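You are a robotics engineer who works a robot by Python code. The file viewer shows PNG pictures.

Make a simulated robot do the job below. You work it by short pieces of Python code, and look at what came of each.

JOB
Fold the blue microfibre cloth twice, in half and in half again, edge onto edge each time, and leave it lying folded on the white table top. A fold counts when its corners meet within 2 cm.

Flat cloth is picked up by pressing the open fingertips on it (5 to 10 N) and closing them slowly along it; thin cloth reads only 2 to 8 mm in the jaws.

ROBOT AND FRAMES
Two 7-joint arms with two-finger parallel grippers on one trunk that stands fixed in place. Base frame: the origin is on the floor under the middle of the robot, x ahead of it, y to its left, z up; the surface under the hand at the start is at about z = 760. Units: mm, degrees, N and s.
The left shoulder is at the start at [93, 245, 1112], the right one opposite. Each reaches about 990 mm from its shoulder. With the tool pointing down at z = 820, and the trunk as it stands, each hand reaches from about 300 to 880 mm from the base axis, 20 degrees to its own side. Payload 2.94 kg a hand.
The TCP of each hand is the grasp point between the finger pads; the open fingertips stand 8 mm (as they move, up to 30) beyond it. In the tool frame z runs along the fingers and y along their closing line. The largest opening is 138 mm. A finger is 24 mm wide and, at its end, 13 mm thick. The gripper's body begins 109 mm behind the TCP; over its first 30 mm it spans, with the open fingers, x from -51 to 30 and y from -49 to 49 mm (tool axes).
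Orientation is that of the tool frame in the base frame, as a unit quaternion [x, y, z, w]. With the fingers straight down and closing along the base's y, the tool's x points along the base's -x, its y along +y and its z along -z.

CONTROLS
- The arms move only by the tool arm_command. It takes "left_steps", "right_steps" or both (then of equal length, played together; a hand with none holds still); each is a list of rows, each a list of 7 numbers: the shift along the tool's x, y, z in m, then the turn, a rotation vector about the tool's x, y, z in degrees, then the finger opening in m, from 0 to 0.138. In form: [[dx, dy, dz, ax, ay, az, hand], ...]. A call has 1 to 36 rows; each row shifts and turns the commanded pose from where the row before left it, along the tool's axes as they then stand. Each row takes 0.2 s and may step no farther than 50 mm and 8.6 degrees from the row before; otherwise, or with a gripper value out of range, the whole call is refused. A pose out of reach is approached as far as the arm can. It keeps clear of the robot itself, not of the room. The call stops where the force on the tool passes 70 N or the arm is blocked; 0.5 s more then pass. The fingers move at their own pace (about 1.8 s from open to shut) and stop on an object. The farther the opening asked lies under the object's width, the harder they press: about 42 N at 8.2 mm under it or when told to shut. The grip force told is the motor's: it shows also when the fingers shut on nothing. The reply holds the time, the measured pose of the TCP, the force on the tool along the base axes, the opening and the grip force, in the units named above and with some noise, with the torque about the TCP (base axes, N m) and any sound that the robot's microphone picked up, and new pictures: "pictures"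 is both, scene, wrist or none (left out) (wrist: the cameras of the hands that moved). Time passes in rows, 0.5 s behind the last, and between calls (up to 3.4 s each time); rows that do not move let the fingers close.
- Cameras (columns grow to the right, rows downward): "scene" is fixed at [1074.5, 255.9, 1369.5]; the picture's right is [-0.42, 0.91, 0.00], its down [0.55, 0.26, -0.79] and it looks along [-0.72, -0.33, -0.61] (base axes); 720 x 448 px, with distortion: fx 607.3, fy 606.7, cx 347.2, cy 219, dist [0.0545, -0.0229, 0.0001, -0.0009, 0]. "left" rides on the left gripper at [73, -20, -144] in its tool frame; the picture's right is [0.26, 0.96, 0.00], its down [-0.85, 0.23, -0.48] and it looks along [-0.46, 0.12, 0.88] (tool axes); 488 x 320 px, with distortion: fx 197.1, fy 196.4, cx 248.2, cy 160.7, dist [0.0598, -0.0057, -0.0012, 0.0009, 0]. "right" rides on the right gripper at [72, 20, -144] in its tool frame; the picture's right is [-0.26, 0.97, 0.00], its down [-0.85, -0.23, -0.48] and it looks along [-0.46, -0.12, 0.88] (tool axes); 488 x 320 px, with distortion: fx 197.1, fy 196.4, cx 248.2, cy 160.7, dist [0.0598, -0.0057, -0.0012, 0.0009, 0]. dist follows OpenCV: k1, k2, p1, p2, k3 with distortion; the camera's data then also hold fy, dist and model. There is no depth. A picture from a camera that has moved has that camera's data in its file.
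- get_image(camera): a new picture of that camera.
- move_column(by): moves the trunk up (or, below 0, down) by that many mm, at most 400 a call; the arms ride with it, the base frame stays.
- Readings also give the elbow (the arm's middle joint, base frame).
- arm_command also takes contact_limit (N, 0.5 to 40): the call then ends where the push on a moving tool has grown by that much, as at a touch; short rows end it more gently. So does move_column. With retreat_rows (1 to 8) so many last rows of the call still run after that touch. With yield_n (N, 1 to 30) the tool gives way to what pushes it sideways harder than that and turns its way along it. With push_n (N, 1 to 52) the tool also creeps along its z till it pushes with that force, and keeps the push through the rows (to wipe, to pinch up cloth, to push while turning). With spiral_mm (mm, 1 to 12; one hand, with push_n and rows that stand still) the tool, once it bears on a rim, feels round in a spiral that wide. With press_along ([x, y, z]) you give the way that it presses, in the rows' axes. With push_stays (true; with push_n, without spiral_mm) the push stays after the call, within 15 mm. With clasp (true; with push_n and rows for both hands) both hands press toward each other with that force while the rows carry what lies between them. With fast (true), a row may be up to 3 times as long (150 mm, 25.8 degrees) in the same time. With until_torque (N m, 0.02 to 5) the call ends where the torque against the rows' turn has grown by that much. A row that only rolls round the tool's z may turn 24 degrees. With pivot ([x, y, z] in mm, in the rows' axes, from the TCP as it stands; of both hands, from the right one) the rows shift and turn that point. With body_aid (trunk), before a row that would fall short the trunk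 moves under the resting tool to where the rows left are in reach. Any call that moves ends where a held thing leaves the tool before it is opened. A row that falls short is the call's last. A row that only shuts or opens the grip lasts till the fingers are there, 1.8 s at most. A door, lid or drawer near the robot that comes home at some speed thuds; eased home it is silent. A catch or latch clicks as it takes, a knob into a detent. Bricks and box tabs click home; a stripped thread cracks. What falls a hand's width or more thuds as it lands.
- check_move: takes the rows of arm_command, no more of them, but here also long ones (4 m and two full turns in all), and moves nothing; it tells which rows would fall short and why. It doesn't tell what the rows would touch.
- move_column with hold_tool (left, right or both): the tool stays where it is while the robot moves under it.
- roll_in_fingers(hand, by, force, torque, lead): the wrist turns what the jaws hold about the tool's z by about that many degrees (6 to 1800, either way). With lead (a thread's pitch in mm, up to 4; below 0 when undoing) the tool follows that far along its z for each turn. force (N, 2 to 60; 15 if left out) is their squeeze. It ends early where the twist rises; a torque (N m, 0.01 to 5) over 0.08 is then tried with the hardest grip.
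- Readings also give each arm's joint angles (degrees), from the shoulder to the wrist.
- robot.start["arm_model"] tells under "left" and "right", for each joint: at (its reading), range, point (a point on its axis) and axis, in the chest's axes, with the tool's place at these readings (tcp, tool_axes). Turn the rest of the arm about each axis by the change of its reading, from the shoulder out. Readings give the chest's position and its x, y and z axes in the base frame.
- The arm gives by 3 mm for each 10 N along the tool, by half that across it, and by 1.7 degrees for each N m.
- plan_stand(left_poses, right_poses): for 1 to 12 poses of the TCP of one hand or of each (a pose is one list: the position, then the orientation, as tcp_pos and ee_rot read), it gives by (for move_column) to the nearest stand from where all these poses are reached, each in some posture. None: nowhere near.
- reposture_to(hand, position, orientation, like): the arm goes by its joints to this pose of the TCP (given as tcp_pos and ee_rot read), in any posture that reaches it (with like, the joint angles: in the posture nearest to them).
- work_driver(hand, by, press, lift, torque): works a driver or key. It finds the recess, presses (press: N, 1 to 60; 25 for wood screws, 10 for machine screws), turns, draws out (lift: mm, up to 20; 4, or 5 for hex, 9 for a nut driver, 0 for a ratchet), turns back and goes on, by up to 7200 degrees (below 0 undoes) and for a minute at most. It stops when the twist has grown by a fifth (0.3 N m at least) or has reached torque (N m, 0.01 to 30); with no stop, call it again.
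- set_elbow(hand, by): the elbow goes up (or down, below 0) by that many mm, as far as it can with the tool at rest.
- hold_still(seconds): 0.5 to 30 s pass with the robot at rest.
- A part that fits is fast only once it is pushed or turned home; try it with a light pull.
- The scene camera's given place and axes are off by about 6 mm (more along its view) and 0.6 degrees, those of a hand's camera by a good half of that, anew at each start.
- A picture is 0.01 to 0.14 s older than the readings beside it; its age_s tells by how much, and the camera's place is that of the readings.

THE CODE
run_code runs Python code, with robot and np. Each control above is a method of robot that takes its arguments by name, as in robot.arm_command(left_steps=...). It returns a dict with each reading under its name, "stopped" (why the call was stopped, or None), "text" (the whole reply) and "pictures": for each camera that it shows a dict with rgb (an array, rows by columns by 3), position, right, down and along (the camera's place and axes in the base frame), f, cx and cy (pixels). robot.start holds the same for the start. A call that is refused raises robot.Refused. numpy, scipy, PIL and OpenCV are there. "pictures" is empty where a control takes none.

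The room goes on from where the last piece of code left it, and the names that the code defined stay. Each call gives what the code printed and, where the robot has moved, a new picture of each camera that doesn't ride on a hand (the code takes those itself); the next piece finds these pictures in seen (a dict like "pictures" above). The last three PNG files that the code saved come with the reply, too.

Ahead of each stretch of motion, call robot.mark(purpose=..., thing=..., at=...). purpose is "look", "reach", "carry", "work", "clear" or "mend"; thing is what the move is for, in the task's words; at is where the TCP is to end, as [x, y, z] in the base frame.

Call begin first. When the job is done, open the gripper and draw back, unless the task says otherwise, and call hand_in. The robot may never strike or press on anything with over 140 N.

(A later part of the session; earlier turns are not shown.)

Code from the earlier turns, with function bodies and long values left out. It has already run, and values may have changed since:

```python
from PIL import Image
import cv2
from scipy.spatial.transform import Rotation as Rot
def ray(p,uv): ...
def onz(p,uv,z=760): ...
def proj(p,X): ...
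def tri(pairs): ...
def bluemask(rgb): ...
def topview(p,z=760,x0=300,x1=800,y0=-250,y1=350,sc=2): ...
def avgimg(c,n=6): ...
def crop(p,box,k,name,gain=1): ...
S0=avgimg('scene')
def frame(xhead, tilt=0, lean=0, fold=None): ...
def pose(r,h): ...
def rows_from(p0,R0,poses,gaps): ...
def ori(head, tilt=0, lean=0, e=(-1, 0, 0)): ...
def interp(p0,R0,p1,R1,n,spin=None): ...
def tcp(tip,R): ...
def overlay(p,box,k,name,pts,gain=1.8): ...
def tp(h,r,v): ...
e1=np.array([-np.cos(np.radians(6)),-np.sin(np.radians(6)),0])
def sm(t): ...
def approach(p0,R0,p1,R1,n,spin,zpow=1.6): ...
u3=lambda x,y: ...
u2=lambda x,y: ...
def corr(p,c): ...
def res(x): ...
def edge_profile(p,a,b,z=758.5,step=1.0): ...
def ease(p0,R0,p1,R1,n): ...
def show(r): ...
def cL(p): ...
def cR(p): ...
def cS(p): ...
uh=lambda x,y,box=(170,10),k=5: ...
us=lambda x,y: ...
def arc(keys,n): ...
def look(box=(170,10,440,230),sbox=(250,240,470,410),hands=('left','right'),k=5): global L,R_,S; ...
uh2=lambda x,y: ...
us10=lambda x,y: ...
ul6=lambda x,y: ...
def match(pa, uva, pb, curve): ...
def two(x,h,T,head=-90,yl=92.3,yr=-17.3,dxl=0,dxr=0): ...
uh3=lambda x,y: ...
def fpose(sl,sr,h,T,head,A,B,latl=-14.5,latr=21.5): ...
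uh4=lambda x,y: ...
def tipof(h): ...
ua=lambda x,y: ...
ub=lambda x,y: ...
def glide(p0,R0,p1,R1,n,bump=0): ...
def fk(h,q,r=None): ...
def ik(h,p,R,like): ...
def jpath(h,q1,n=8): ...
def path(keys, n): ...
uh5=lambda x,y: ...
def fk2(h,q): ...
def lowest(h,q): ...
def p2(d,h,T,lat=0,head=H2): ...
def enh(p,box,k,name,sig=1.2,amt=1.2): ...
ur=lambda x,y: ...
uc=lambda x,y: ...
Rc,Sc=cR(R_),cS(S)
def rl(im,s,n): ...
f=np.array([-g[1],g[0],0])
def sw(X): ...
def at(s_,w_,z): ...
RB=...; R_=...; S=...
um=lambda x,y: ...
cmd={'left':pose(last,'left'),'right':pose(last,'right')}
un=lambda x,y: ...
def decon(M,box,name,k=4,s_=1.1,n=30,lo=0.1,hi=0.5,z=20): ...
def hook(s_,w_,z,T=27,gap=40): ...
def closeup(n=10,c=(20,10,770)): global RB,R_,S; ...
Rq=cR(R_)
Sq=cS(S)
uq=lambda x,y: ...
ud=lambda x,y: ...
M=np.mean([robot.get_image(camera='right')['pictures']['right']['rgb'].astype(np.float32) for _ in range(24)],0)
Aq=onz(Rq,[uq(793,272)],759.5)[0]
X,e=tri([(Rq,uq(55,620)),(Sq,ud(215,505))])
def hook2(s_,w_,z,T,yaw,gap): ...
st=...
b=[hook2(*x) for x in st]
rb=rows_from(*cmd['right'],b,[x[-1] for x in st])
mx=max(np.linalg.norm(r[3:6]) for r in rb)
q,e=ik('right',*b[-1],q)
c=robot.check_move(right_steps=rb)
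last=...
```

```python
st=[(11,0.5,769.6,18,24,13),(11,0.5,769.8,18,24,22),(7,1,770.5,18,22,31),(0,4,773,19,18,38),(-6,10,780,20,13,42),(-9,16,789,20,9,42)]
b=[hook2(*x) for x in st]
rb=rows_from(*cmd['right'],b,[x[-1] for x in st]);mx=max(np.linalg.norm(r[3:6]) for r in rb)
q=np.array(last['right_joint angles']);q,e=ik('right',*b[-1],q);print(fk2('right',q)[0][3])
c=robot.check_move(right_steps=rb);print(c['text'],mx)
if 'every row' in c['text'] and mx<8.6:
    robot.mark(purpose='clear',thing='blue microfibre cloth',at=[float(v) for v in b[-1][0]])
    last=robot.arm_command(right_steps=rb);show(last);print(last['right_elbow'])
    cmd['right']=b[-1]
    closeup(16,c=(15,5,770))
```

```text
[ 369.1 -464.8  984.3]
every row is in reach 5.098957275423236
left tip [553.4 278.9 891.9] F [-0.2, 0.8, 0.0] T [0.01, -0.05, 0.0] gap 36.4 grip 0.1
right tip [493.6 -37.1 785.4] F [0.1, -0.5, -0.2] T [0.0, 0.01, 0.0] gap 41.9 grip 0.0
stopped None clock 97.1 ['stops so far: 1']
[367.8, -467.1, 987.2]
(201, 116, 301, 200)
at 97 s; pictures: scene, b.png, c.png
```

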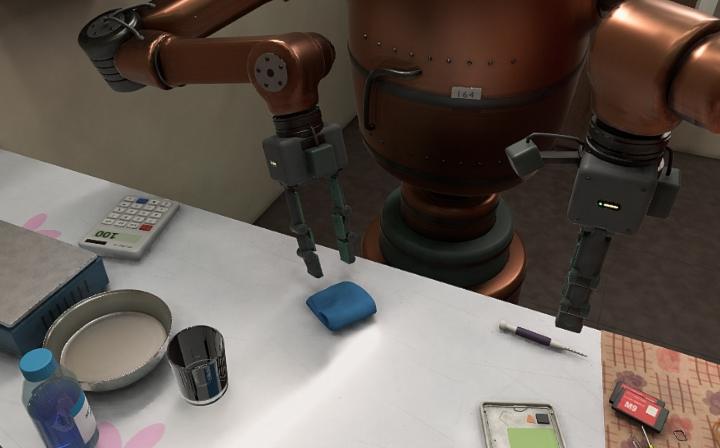

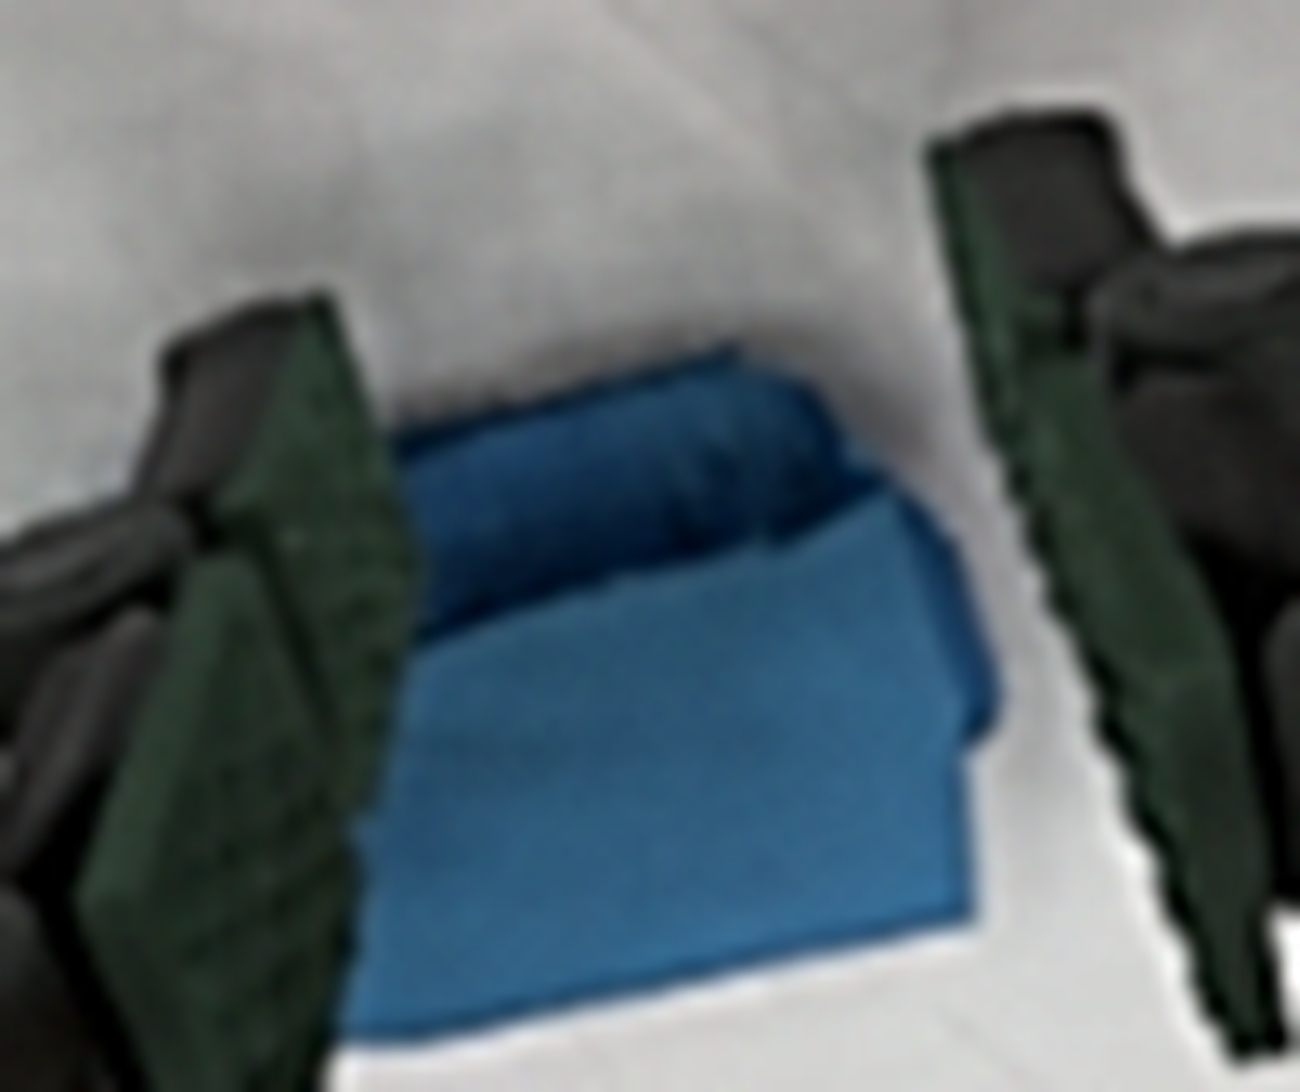

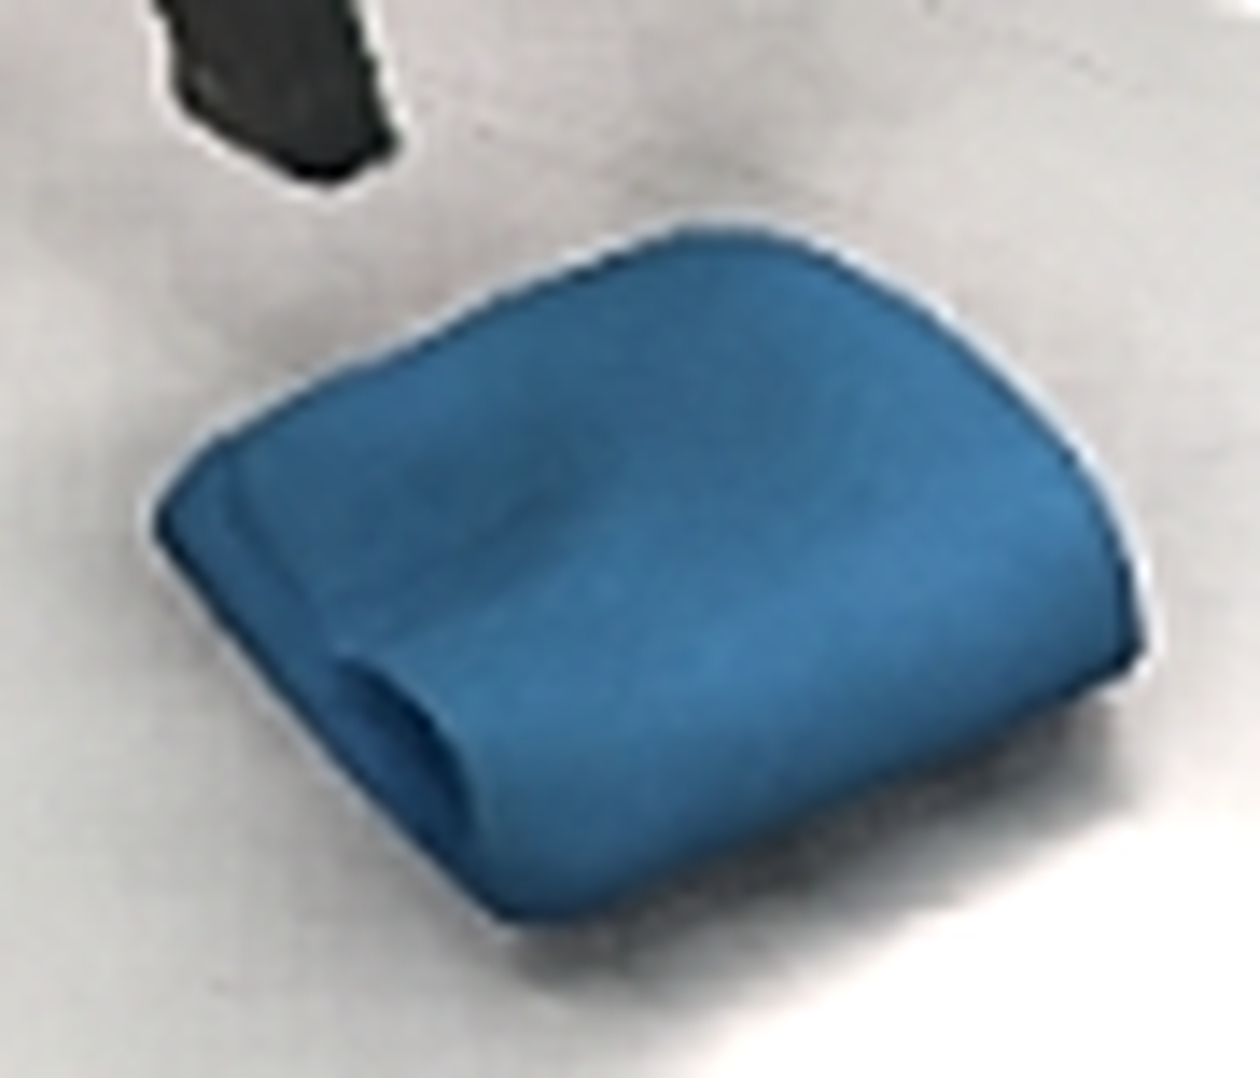

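```python
R6=cR(R_);S6=cS(S);RB6=RB
M6=np.mean([robot.get_image(camera='right')['pictures']['right']['rgb'].astype(np.float32) for _ in range(60)],0)
def decon2(M,box,name,s_=1.1,n=20,lo=0.1,hi=0.5,z=24,k=4):
    sub=M[box[1]-10:box[3]+10,box[0]-10:box[2]+10];ch=(sub[...,2]*0.45+sub[...,1]*0.55)/255
    up=cv2.resize(ch,None,fx=k,fy=k,interpolation=cv2.INTER_CUBIC);u=rl(up,s_*k,n)[10*k:-10*k,10*k:-10*k]
    Image.fromarray((np.clip((u-lo)/(hi-lo),0,1)**0.8*255).astype(np.uint8)).resize(((box[2]-box[0])*z,(box[3]-box[1])*z),Image.BICUBIC).save(name)
decon2(M6,(232,134,282,174),'a.png',n=4,lo=0.08,hi=0.36);decon2(M6,(232,134,282,174),'b.png',n=25,lo=0.06,hi=0.38)
u6=lambda x,y:uh(x,y,RB6[:2],13)
A6=onz(R6,[u6(738,345)],759.5)[0];print('A',sw(A6))
for nm,u,zs in (('B',(890,485),(768,771,774,777)),('hembase',(768,537),(774,777,780))):
    print(nm,[sw(onz(R6,[u6(*u)],z)[0]) for z in zs],[((proj(S6,onz(R6,[u6(*u)],z))[0]+.5-[295,265])*14).round() for z in zs])
```

```text
A [  3.6  -7.9 759.5]
B [array([ 17.4, -15.6, 768. ]), array([ 14.2, -16.2, 771. ]), array([ 11. , -16.7, 774. ]), array([  7.8, -17.3, 777. ])] [array([826., 281.]), array([808., 241.]), array([791., 201.]), array([773., 161.])]
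hembase [array([ 12. ,  -5.5, 774. ]), array([  8.8,  -6.3, 777. ]), array([  5.6,  -7.1, 780. ])] [array([716., 258.]), array([700., 217.]), array([684., 176.])]
at 97 s; pictures: a.png, b.png
```

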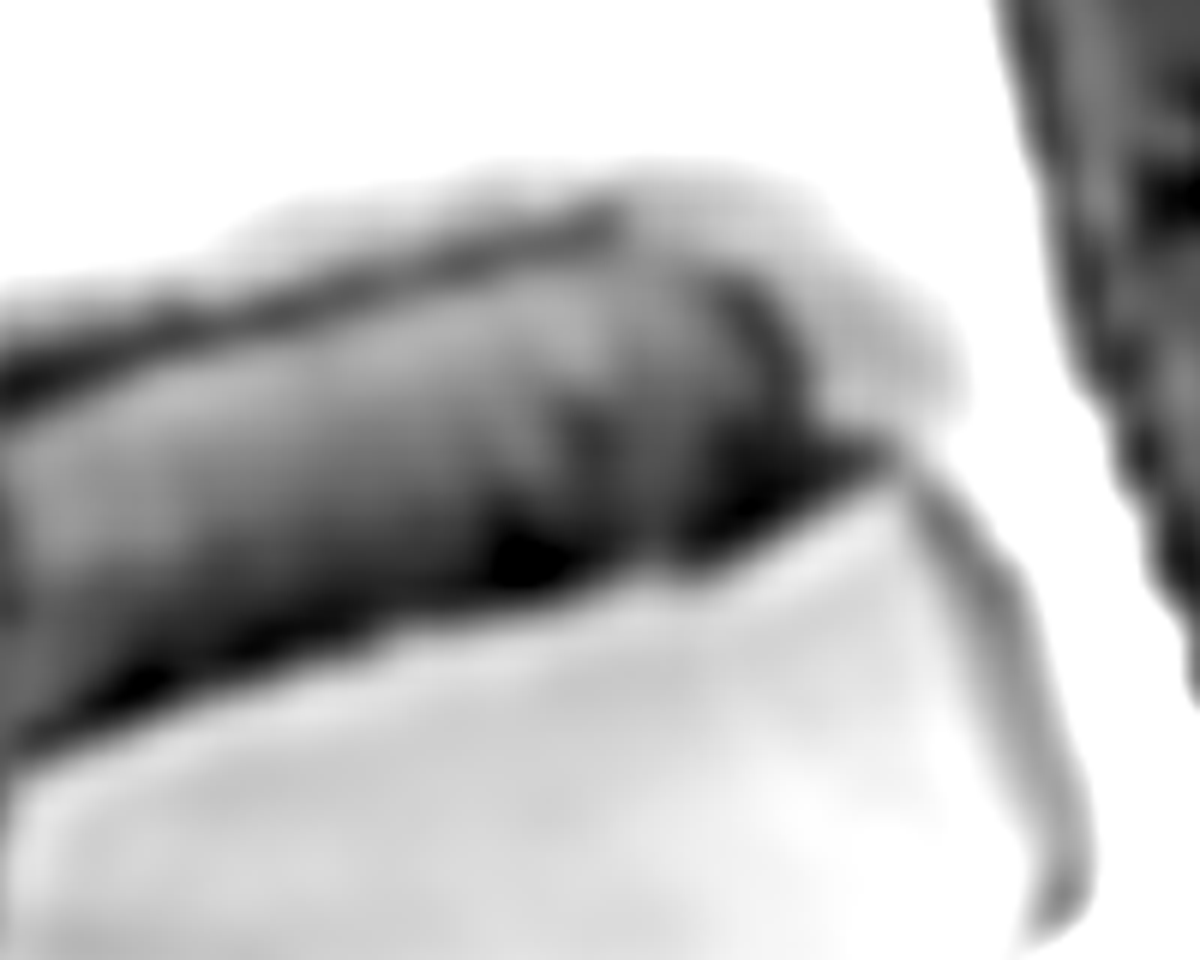

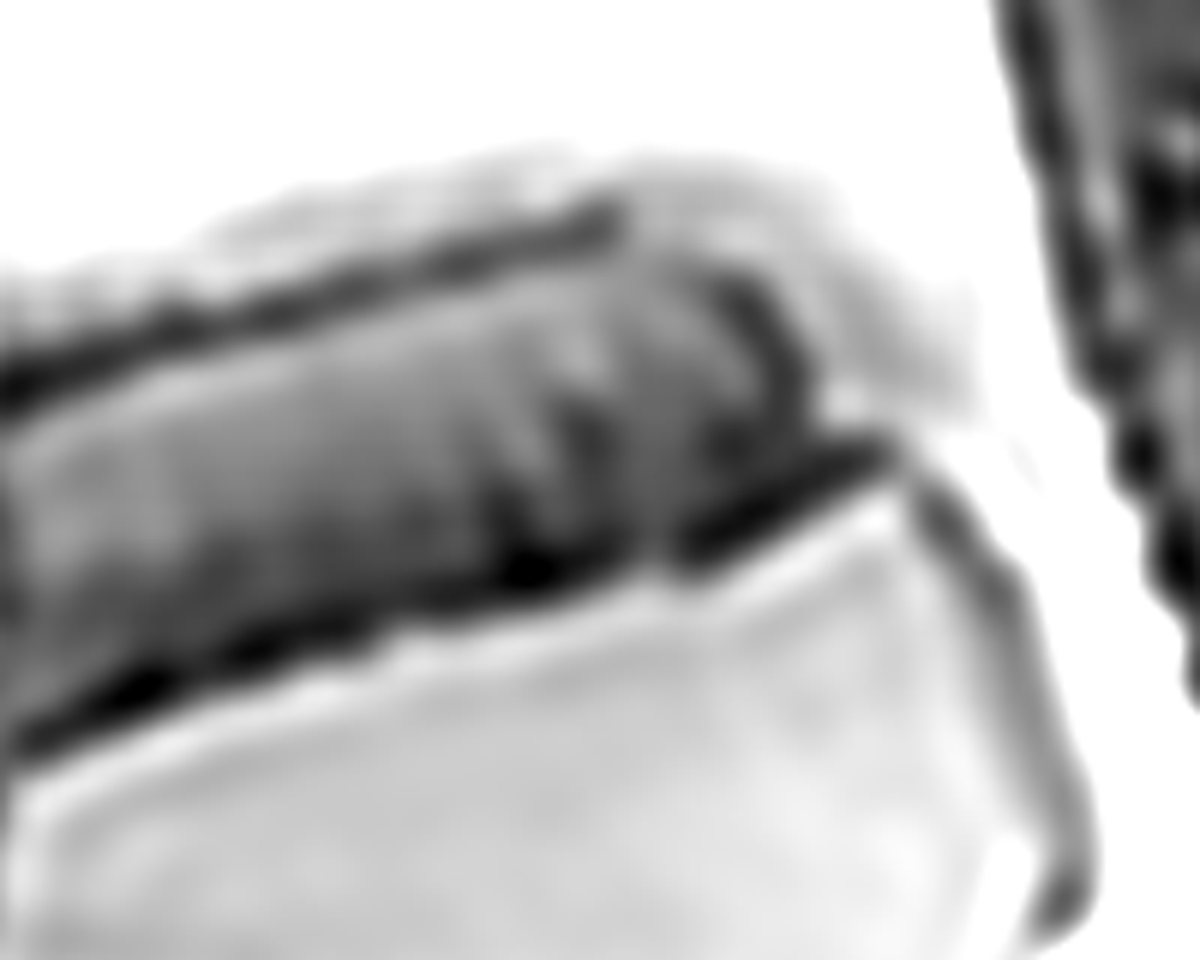

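```python
Rup=ori(-118,0,0,e1)
b=glide(*cmd['right'],tcp(at(-2,-6,818),Rup),Rup,5)
rb=rows_from(*cmd['right'],b,[50,58,64,70,70]);mx=max(np.linalg.norm(r[3:6]) for r in rb)
c=robot.check_move(right_steps=rb);print(c['text'],mx)
if 'every row' in c['text'] and mx<8.6:
    robot.mark(purpose='clear',thing='blue microfibre cloth',at=[float(v) for v in b[-1][0]])
    last=robot.arm_command(right_steps=rb);show(last);print(last['right_elbow'])
    cmd['right']=b[-1]
    closeup(16,c=(25,15,770));R7=cR(R_);RB7=RB
    M7=np.mean([robot.get_image(camera='right')['pictures']['right']['rgb'].astype(np.float32) for _ in range(50)],0)
    u=proj(R7,at(10,-6,768))[0].astype(int);DB7=(int(u[0]-25),int(u[1]-20),int(u[0]+25),int(u[1]+20));print(DB7)
    decon2(M7,DB7,'a.png',n=20,lo=0.10,hi=0.42)
```

```text
every row is in reach 4.917864964945652
left tip [553.7 278.8 892. ] F [0.4, 0.0, 0.1] T [-0.03, 0.01, 0.02] gap 36.4 grip 0.1
right tip [500.  -24.6 817.9] F [-0.1, -0.5, -0.5] T [-0.01, -0.02, -0.02] gap 70.0 grip 0.0
stopped None clock 98.7 ['stops so far: 1']
[439.9, -374.3, 1052.0]
(192, 112, 292, 196)
(229, 117, 279, 157)
at 99 s; pictures: scene, b.png, c.png, a.png
```

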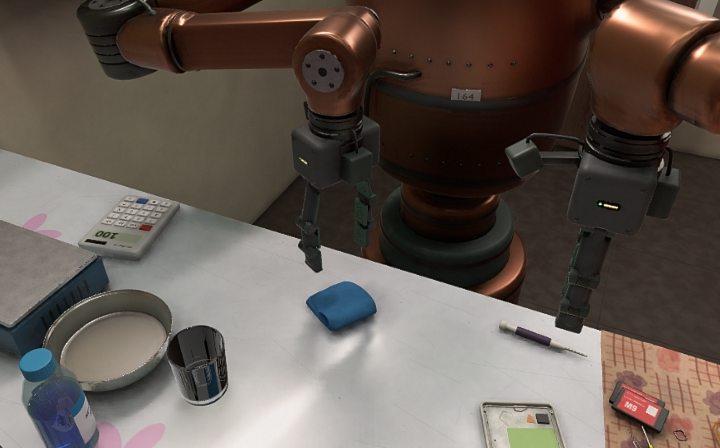

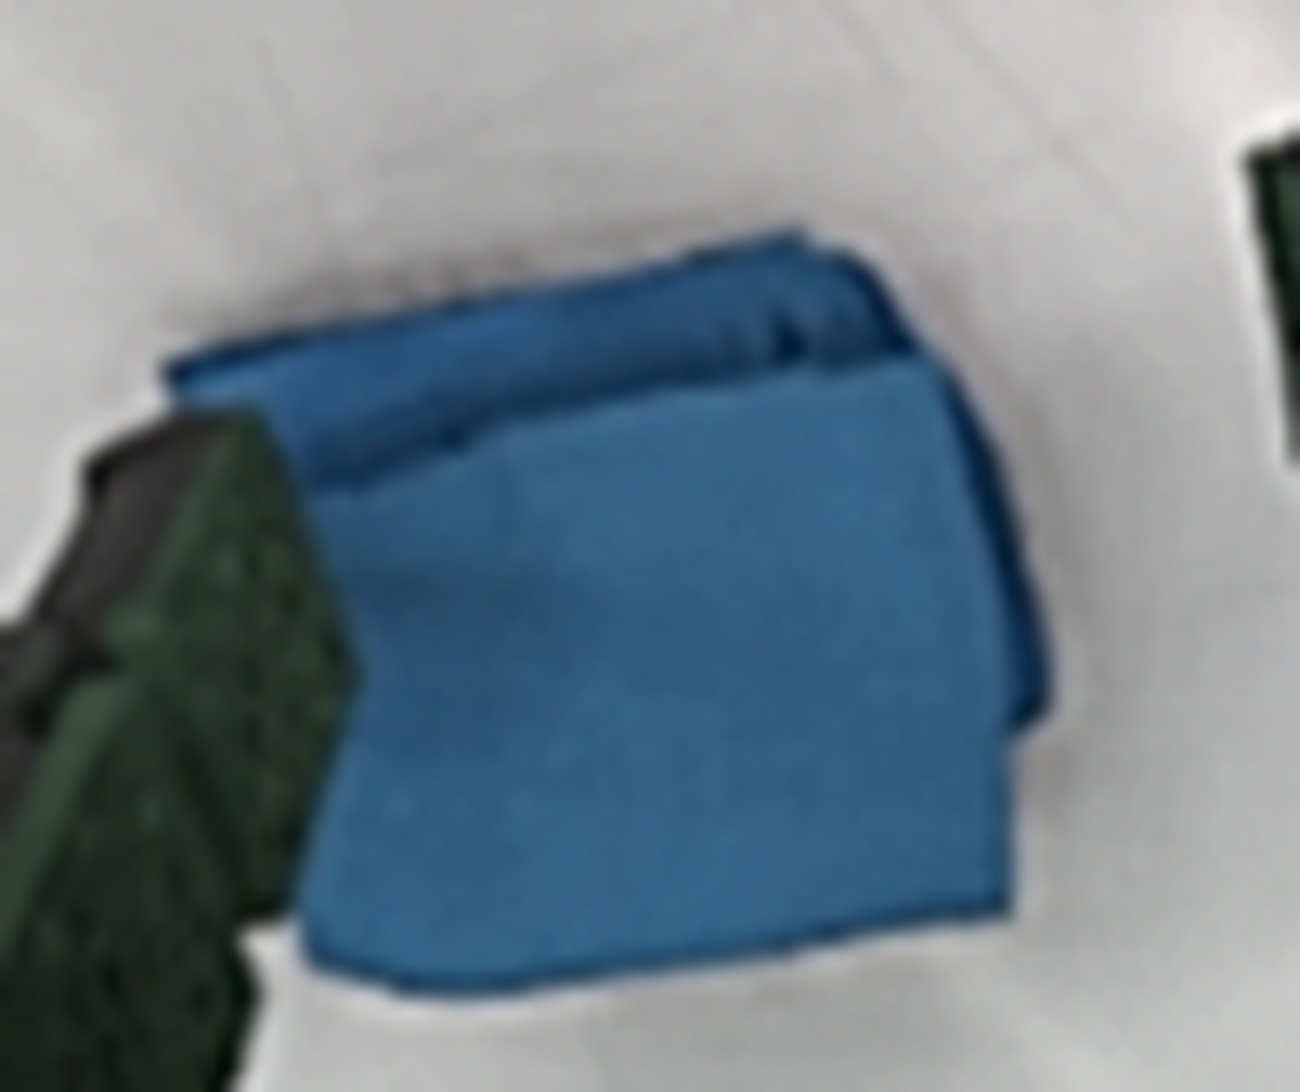

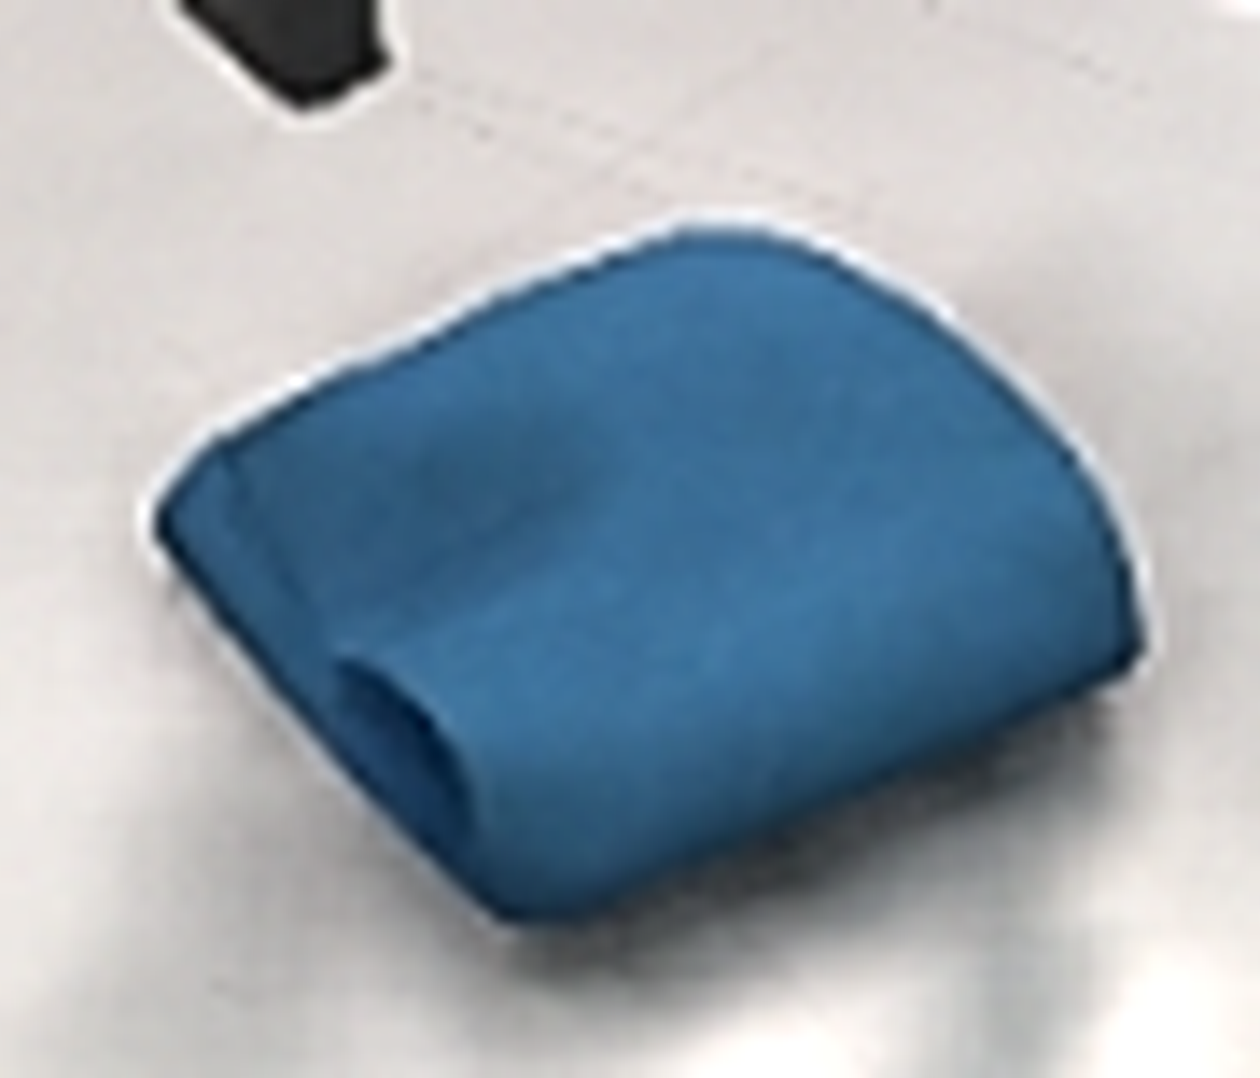

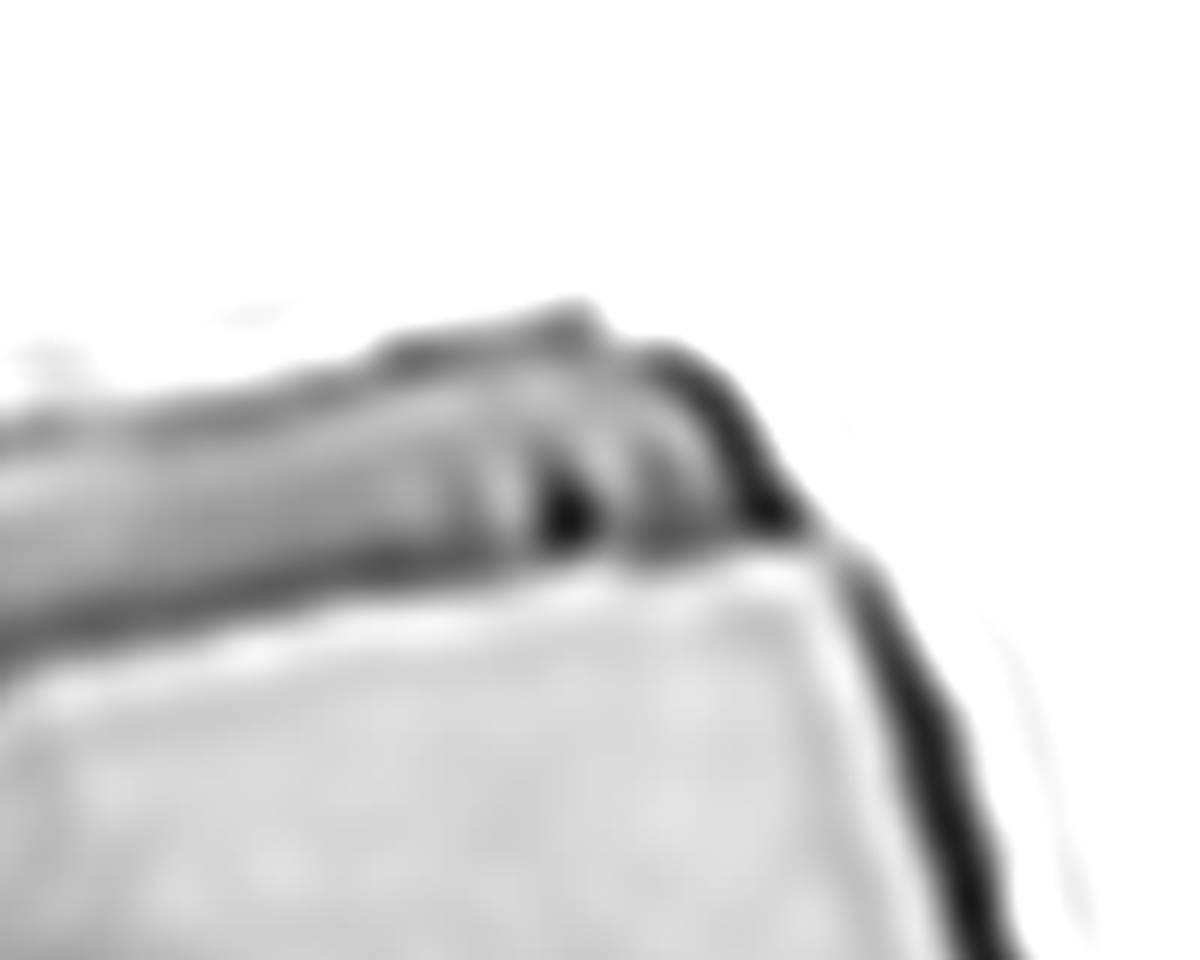

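```python
d6=lambda x,y:uh(x,y,(232,134),24);d7=lambda x,y:uh(x,y,DB7[:2],24);u7=lambda x,y:uh(x,y,RB7[:2],13)
K_={}
for nm,o in (('A',[(R6,d6(635,195)),(R7,d7(600,295))]),('B',[(R6,d6(912,462)),(R7,d7(835,540))]),('C',[(R6,d6(560,385)),(R7,d7(530,435))]),('D',[(R6,d6(745,272)),(R7,d7(700,352))])):
    X,e=tri(o);K_[nm]=X;print(nm,X,sw(X),e)
import itertools
for p_,q_ in itertools.combinations('ABCD',2): d=K_[p_]-K_[q_];print(p_,q_,np.linalg.norm(d[:2]).round(1),np.linalg.norm(d).round(1))
Fb=tri([(R7,u7(160,365)),(S6,ud(152,520))]);print('base fold end',sw(Fb[0]),Fb[1])
print('flap fold end',[sw(onz(S6,[ud(222,447)],z)[0]) for z in (771,774,777)],[((proj(R7,onz(S6,[ud(222,447)],z))[0]+.5-RB7[:2])*13).round() for z in (771,774,777)])
```

```text
A [498.8 -19.5 761.4] [  1.6  -8.8 761.4] [array([-0.4,  0.1]), array([ 0.4, -0.1])]
B [496.7  -4.9 771. ] [ 14.3 -16.2 771. ] [array([-0.5,  0.1]), array([ 0.4, -0.1])]
C [505.  -18.5 768.2] [  4.7  -3.4 768.2] [array([-0.1,  0. ]), array([ 0.1, -0. ])]
D [496.5 -15.1 765.5] [  4.7 -12.6 765.5] [array([-0.3,  0.1]), array([ 0.2, -0. ])]
A B 14.8 17.6
A C 6.3 9.2
A D 4.9 6.4
B C 16.0 16.2
B D 10.3 11.7
C D 9.2 9.6
base fold end [ -7.5  52.8 763.1] [array([0.2, 0.1]), array([-0.2,  0. ])]
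flap fold end [array([ -4.1,  46. , 771. ]), array([ -1.7,  47.8, 774. ]), array([  0.7,  49.7, 777. ])] [array([230., 407.]), array([218., 449.]), array([205., 492.])]
at 99 s; pictures: none, as the robot has not moved
```

```python
b=glide(*cmd['right'],tcp([520,-55,905],Rup),Rup,6)
rb=rows_from(*cmd['right'],b,[85,100,115,130,138,138])
q=np.array(last['right_joint angles']);q,e=ik('right',*b[-1],q);print(fk2('right',q)[0][3])
c=robot.check_move(right_steps=rb);print(c['text'])
if 'every row' in c['text']:
    robot.mark(purpose='clear',thing='blue microfibre cloth',at=[float(v) for v in b[-1][0]])
    last=robot.arm_command(right_steps=rb,pictures='both');show(last);print(last['right_elbow'])
    S=avgimg('scene',3);enh(S,(295,265,385,342),12,'c.png',1.0,0.4)
    Image.fromarray(np.vstack([S0['rgb'],S['rgb']])).resize((1080,1344),Image.LANCZOS).save('a.png')
    crop(last['pictures']['right'],(0,0,488,320),3,'b.png',1.2)
```

```text
[ 438.5 -394.6 1108. ]
every row is in reach
left tip [553.  278.8 892.1] F [-0.4, -0.1, 0.5] T [-0.03, 0.0, -0.03] gap 36.4 grip 0.1
right tip [519.2 -55.9 903. ] F [0.3, 0.6, 0.1] T [0.02, 0.02, 0.0] gap 138.1 grip 0.0
stopped None clock 100.5 ['stops so far: 1']
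[435.9, -396.8, 1125.8]
at 100 s; pictures: scene, c.png, a.png, b.png
```

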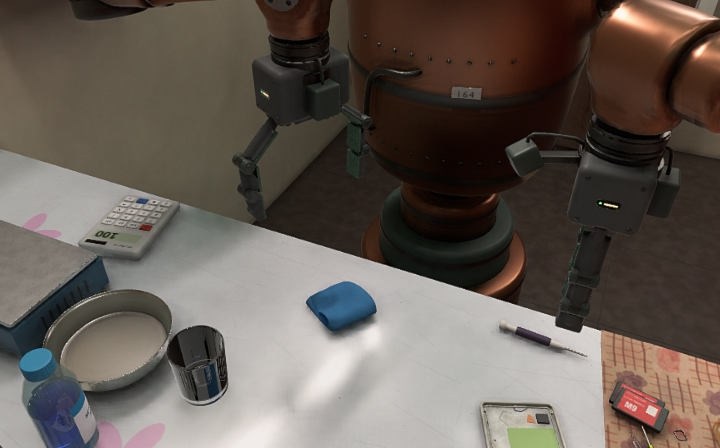

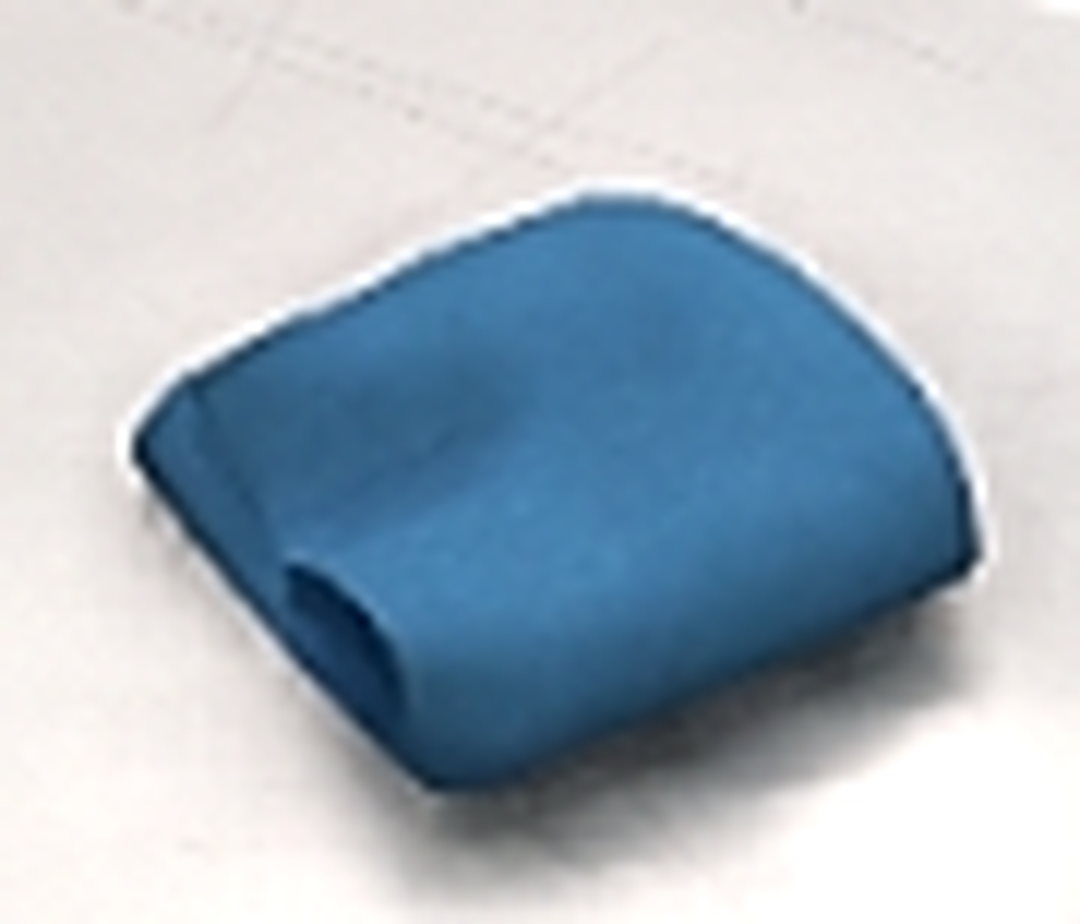

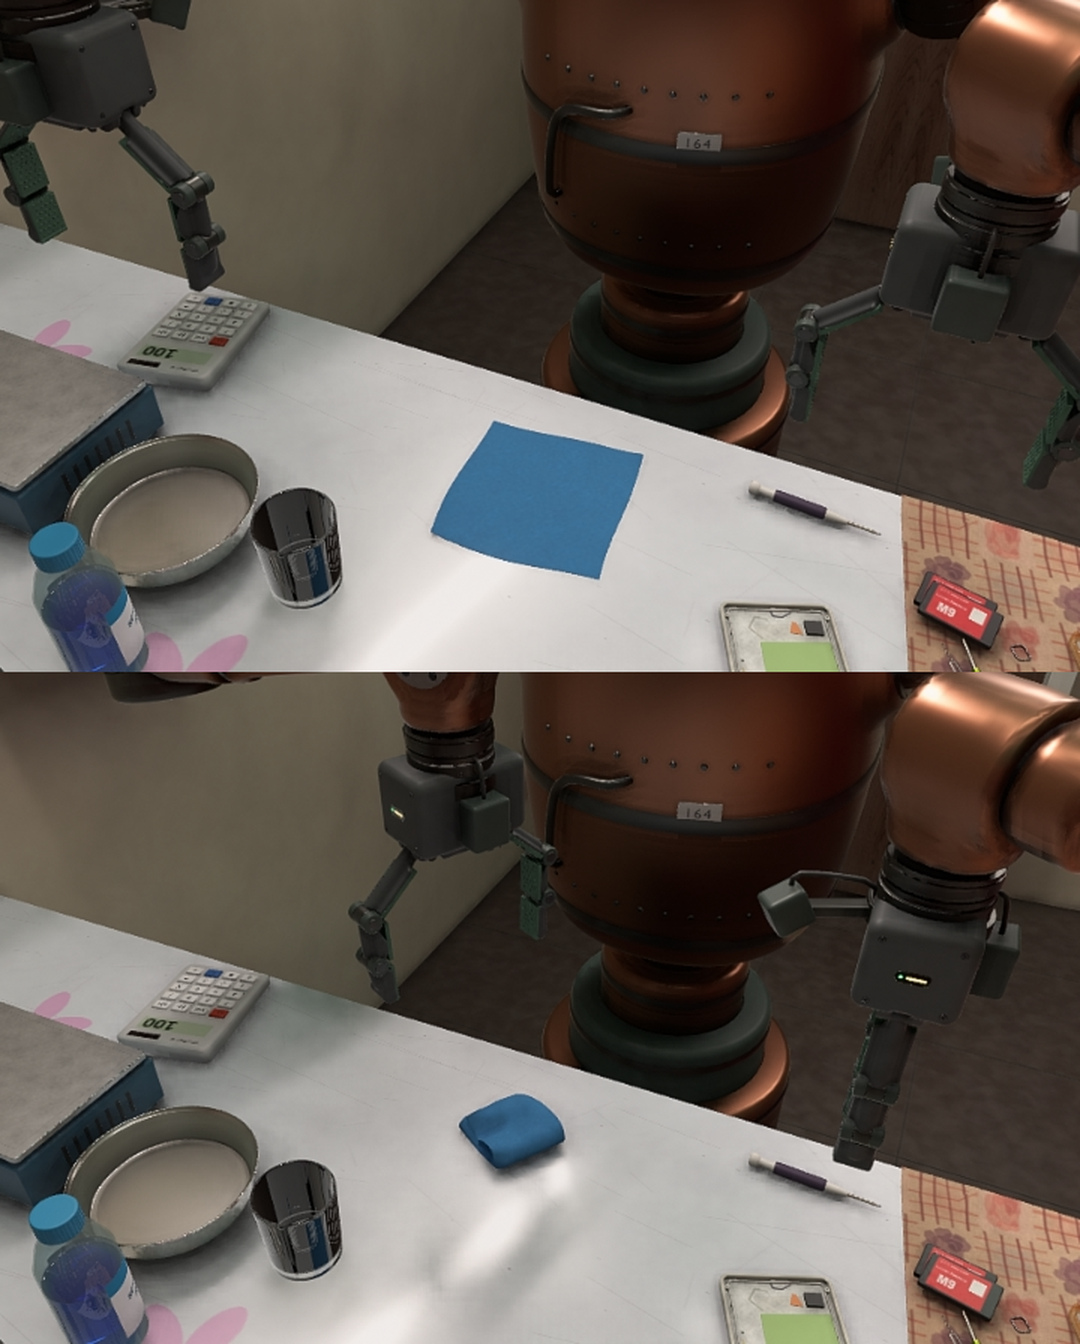

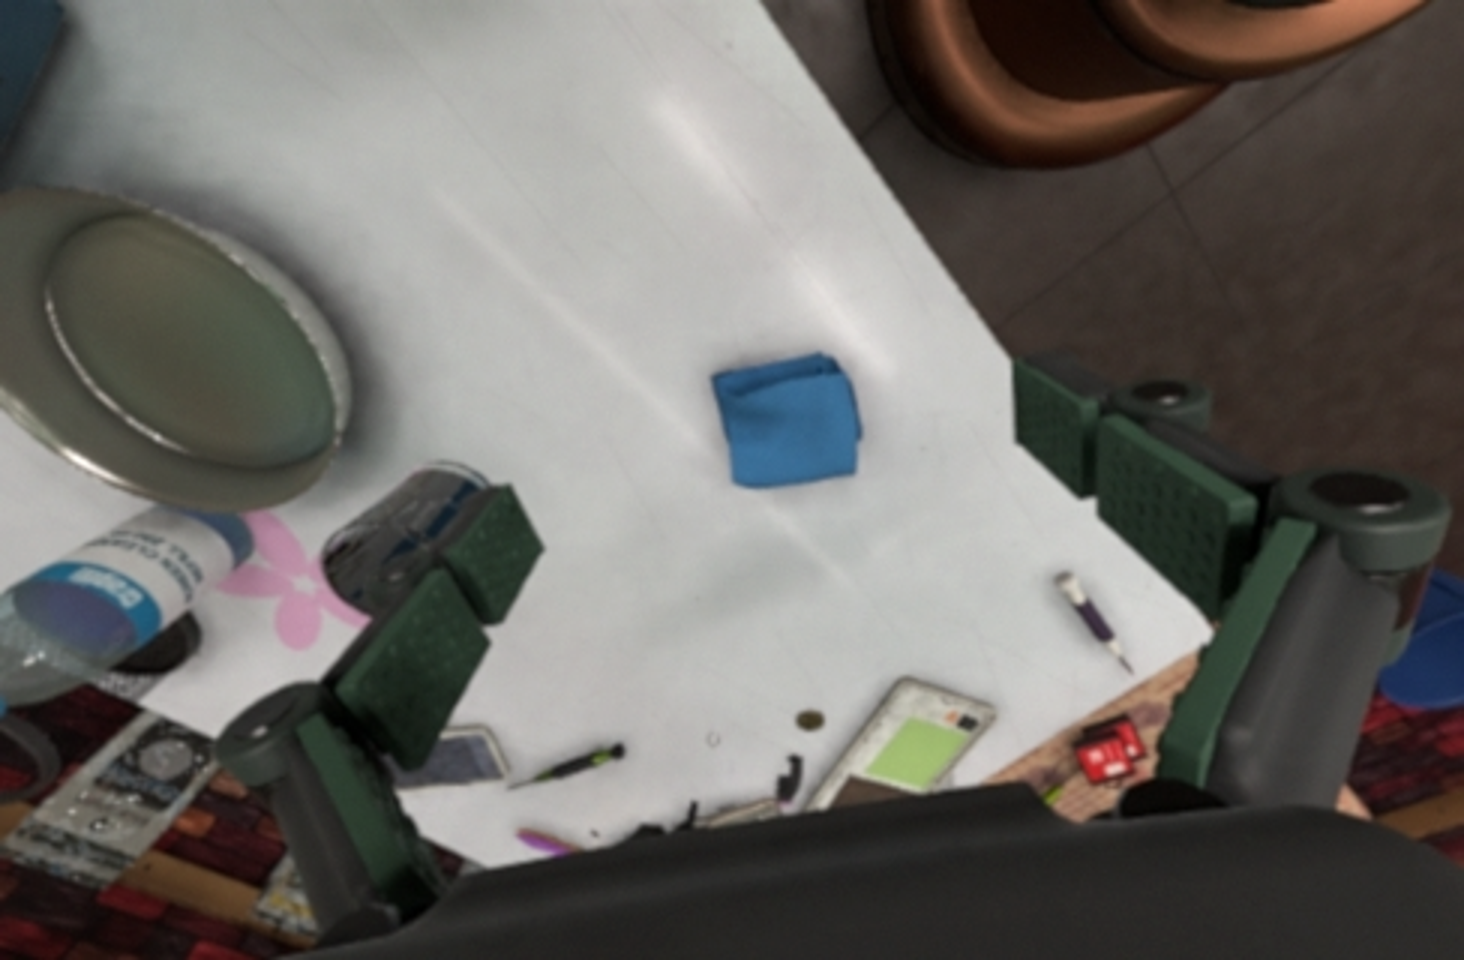

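Request:
hand_in()

```text
Handed in.
```

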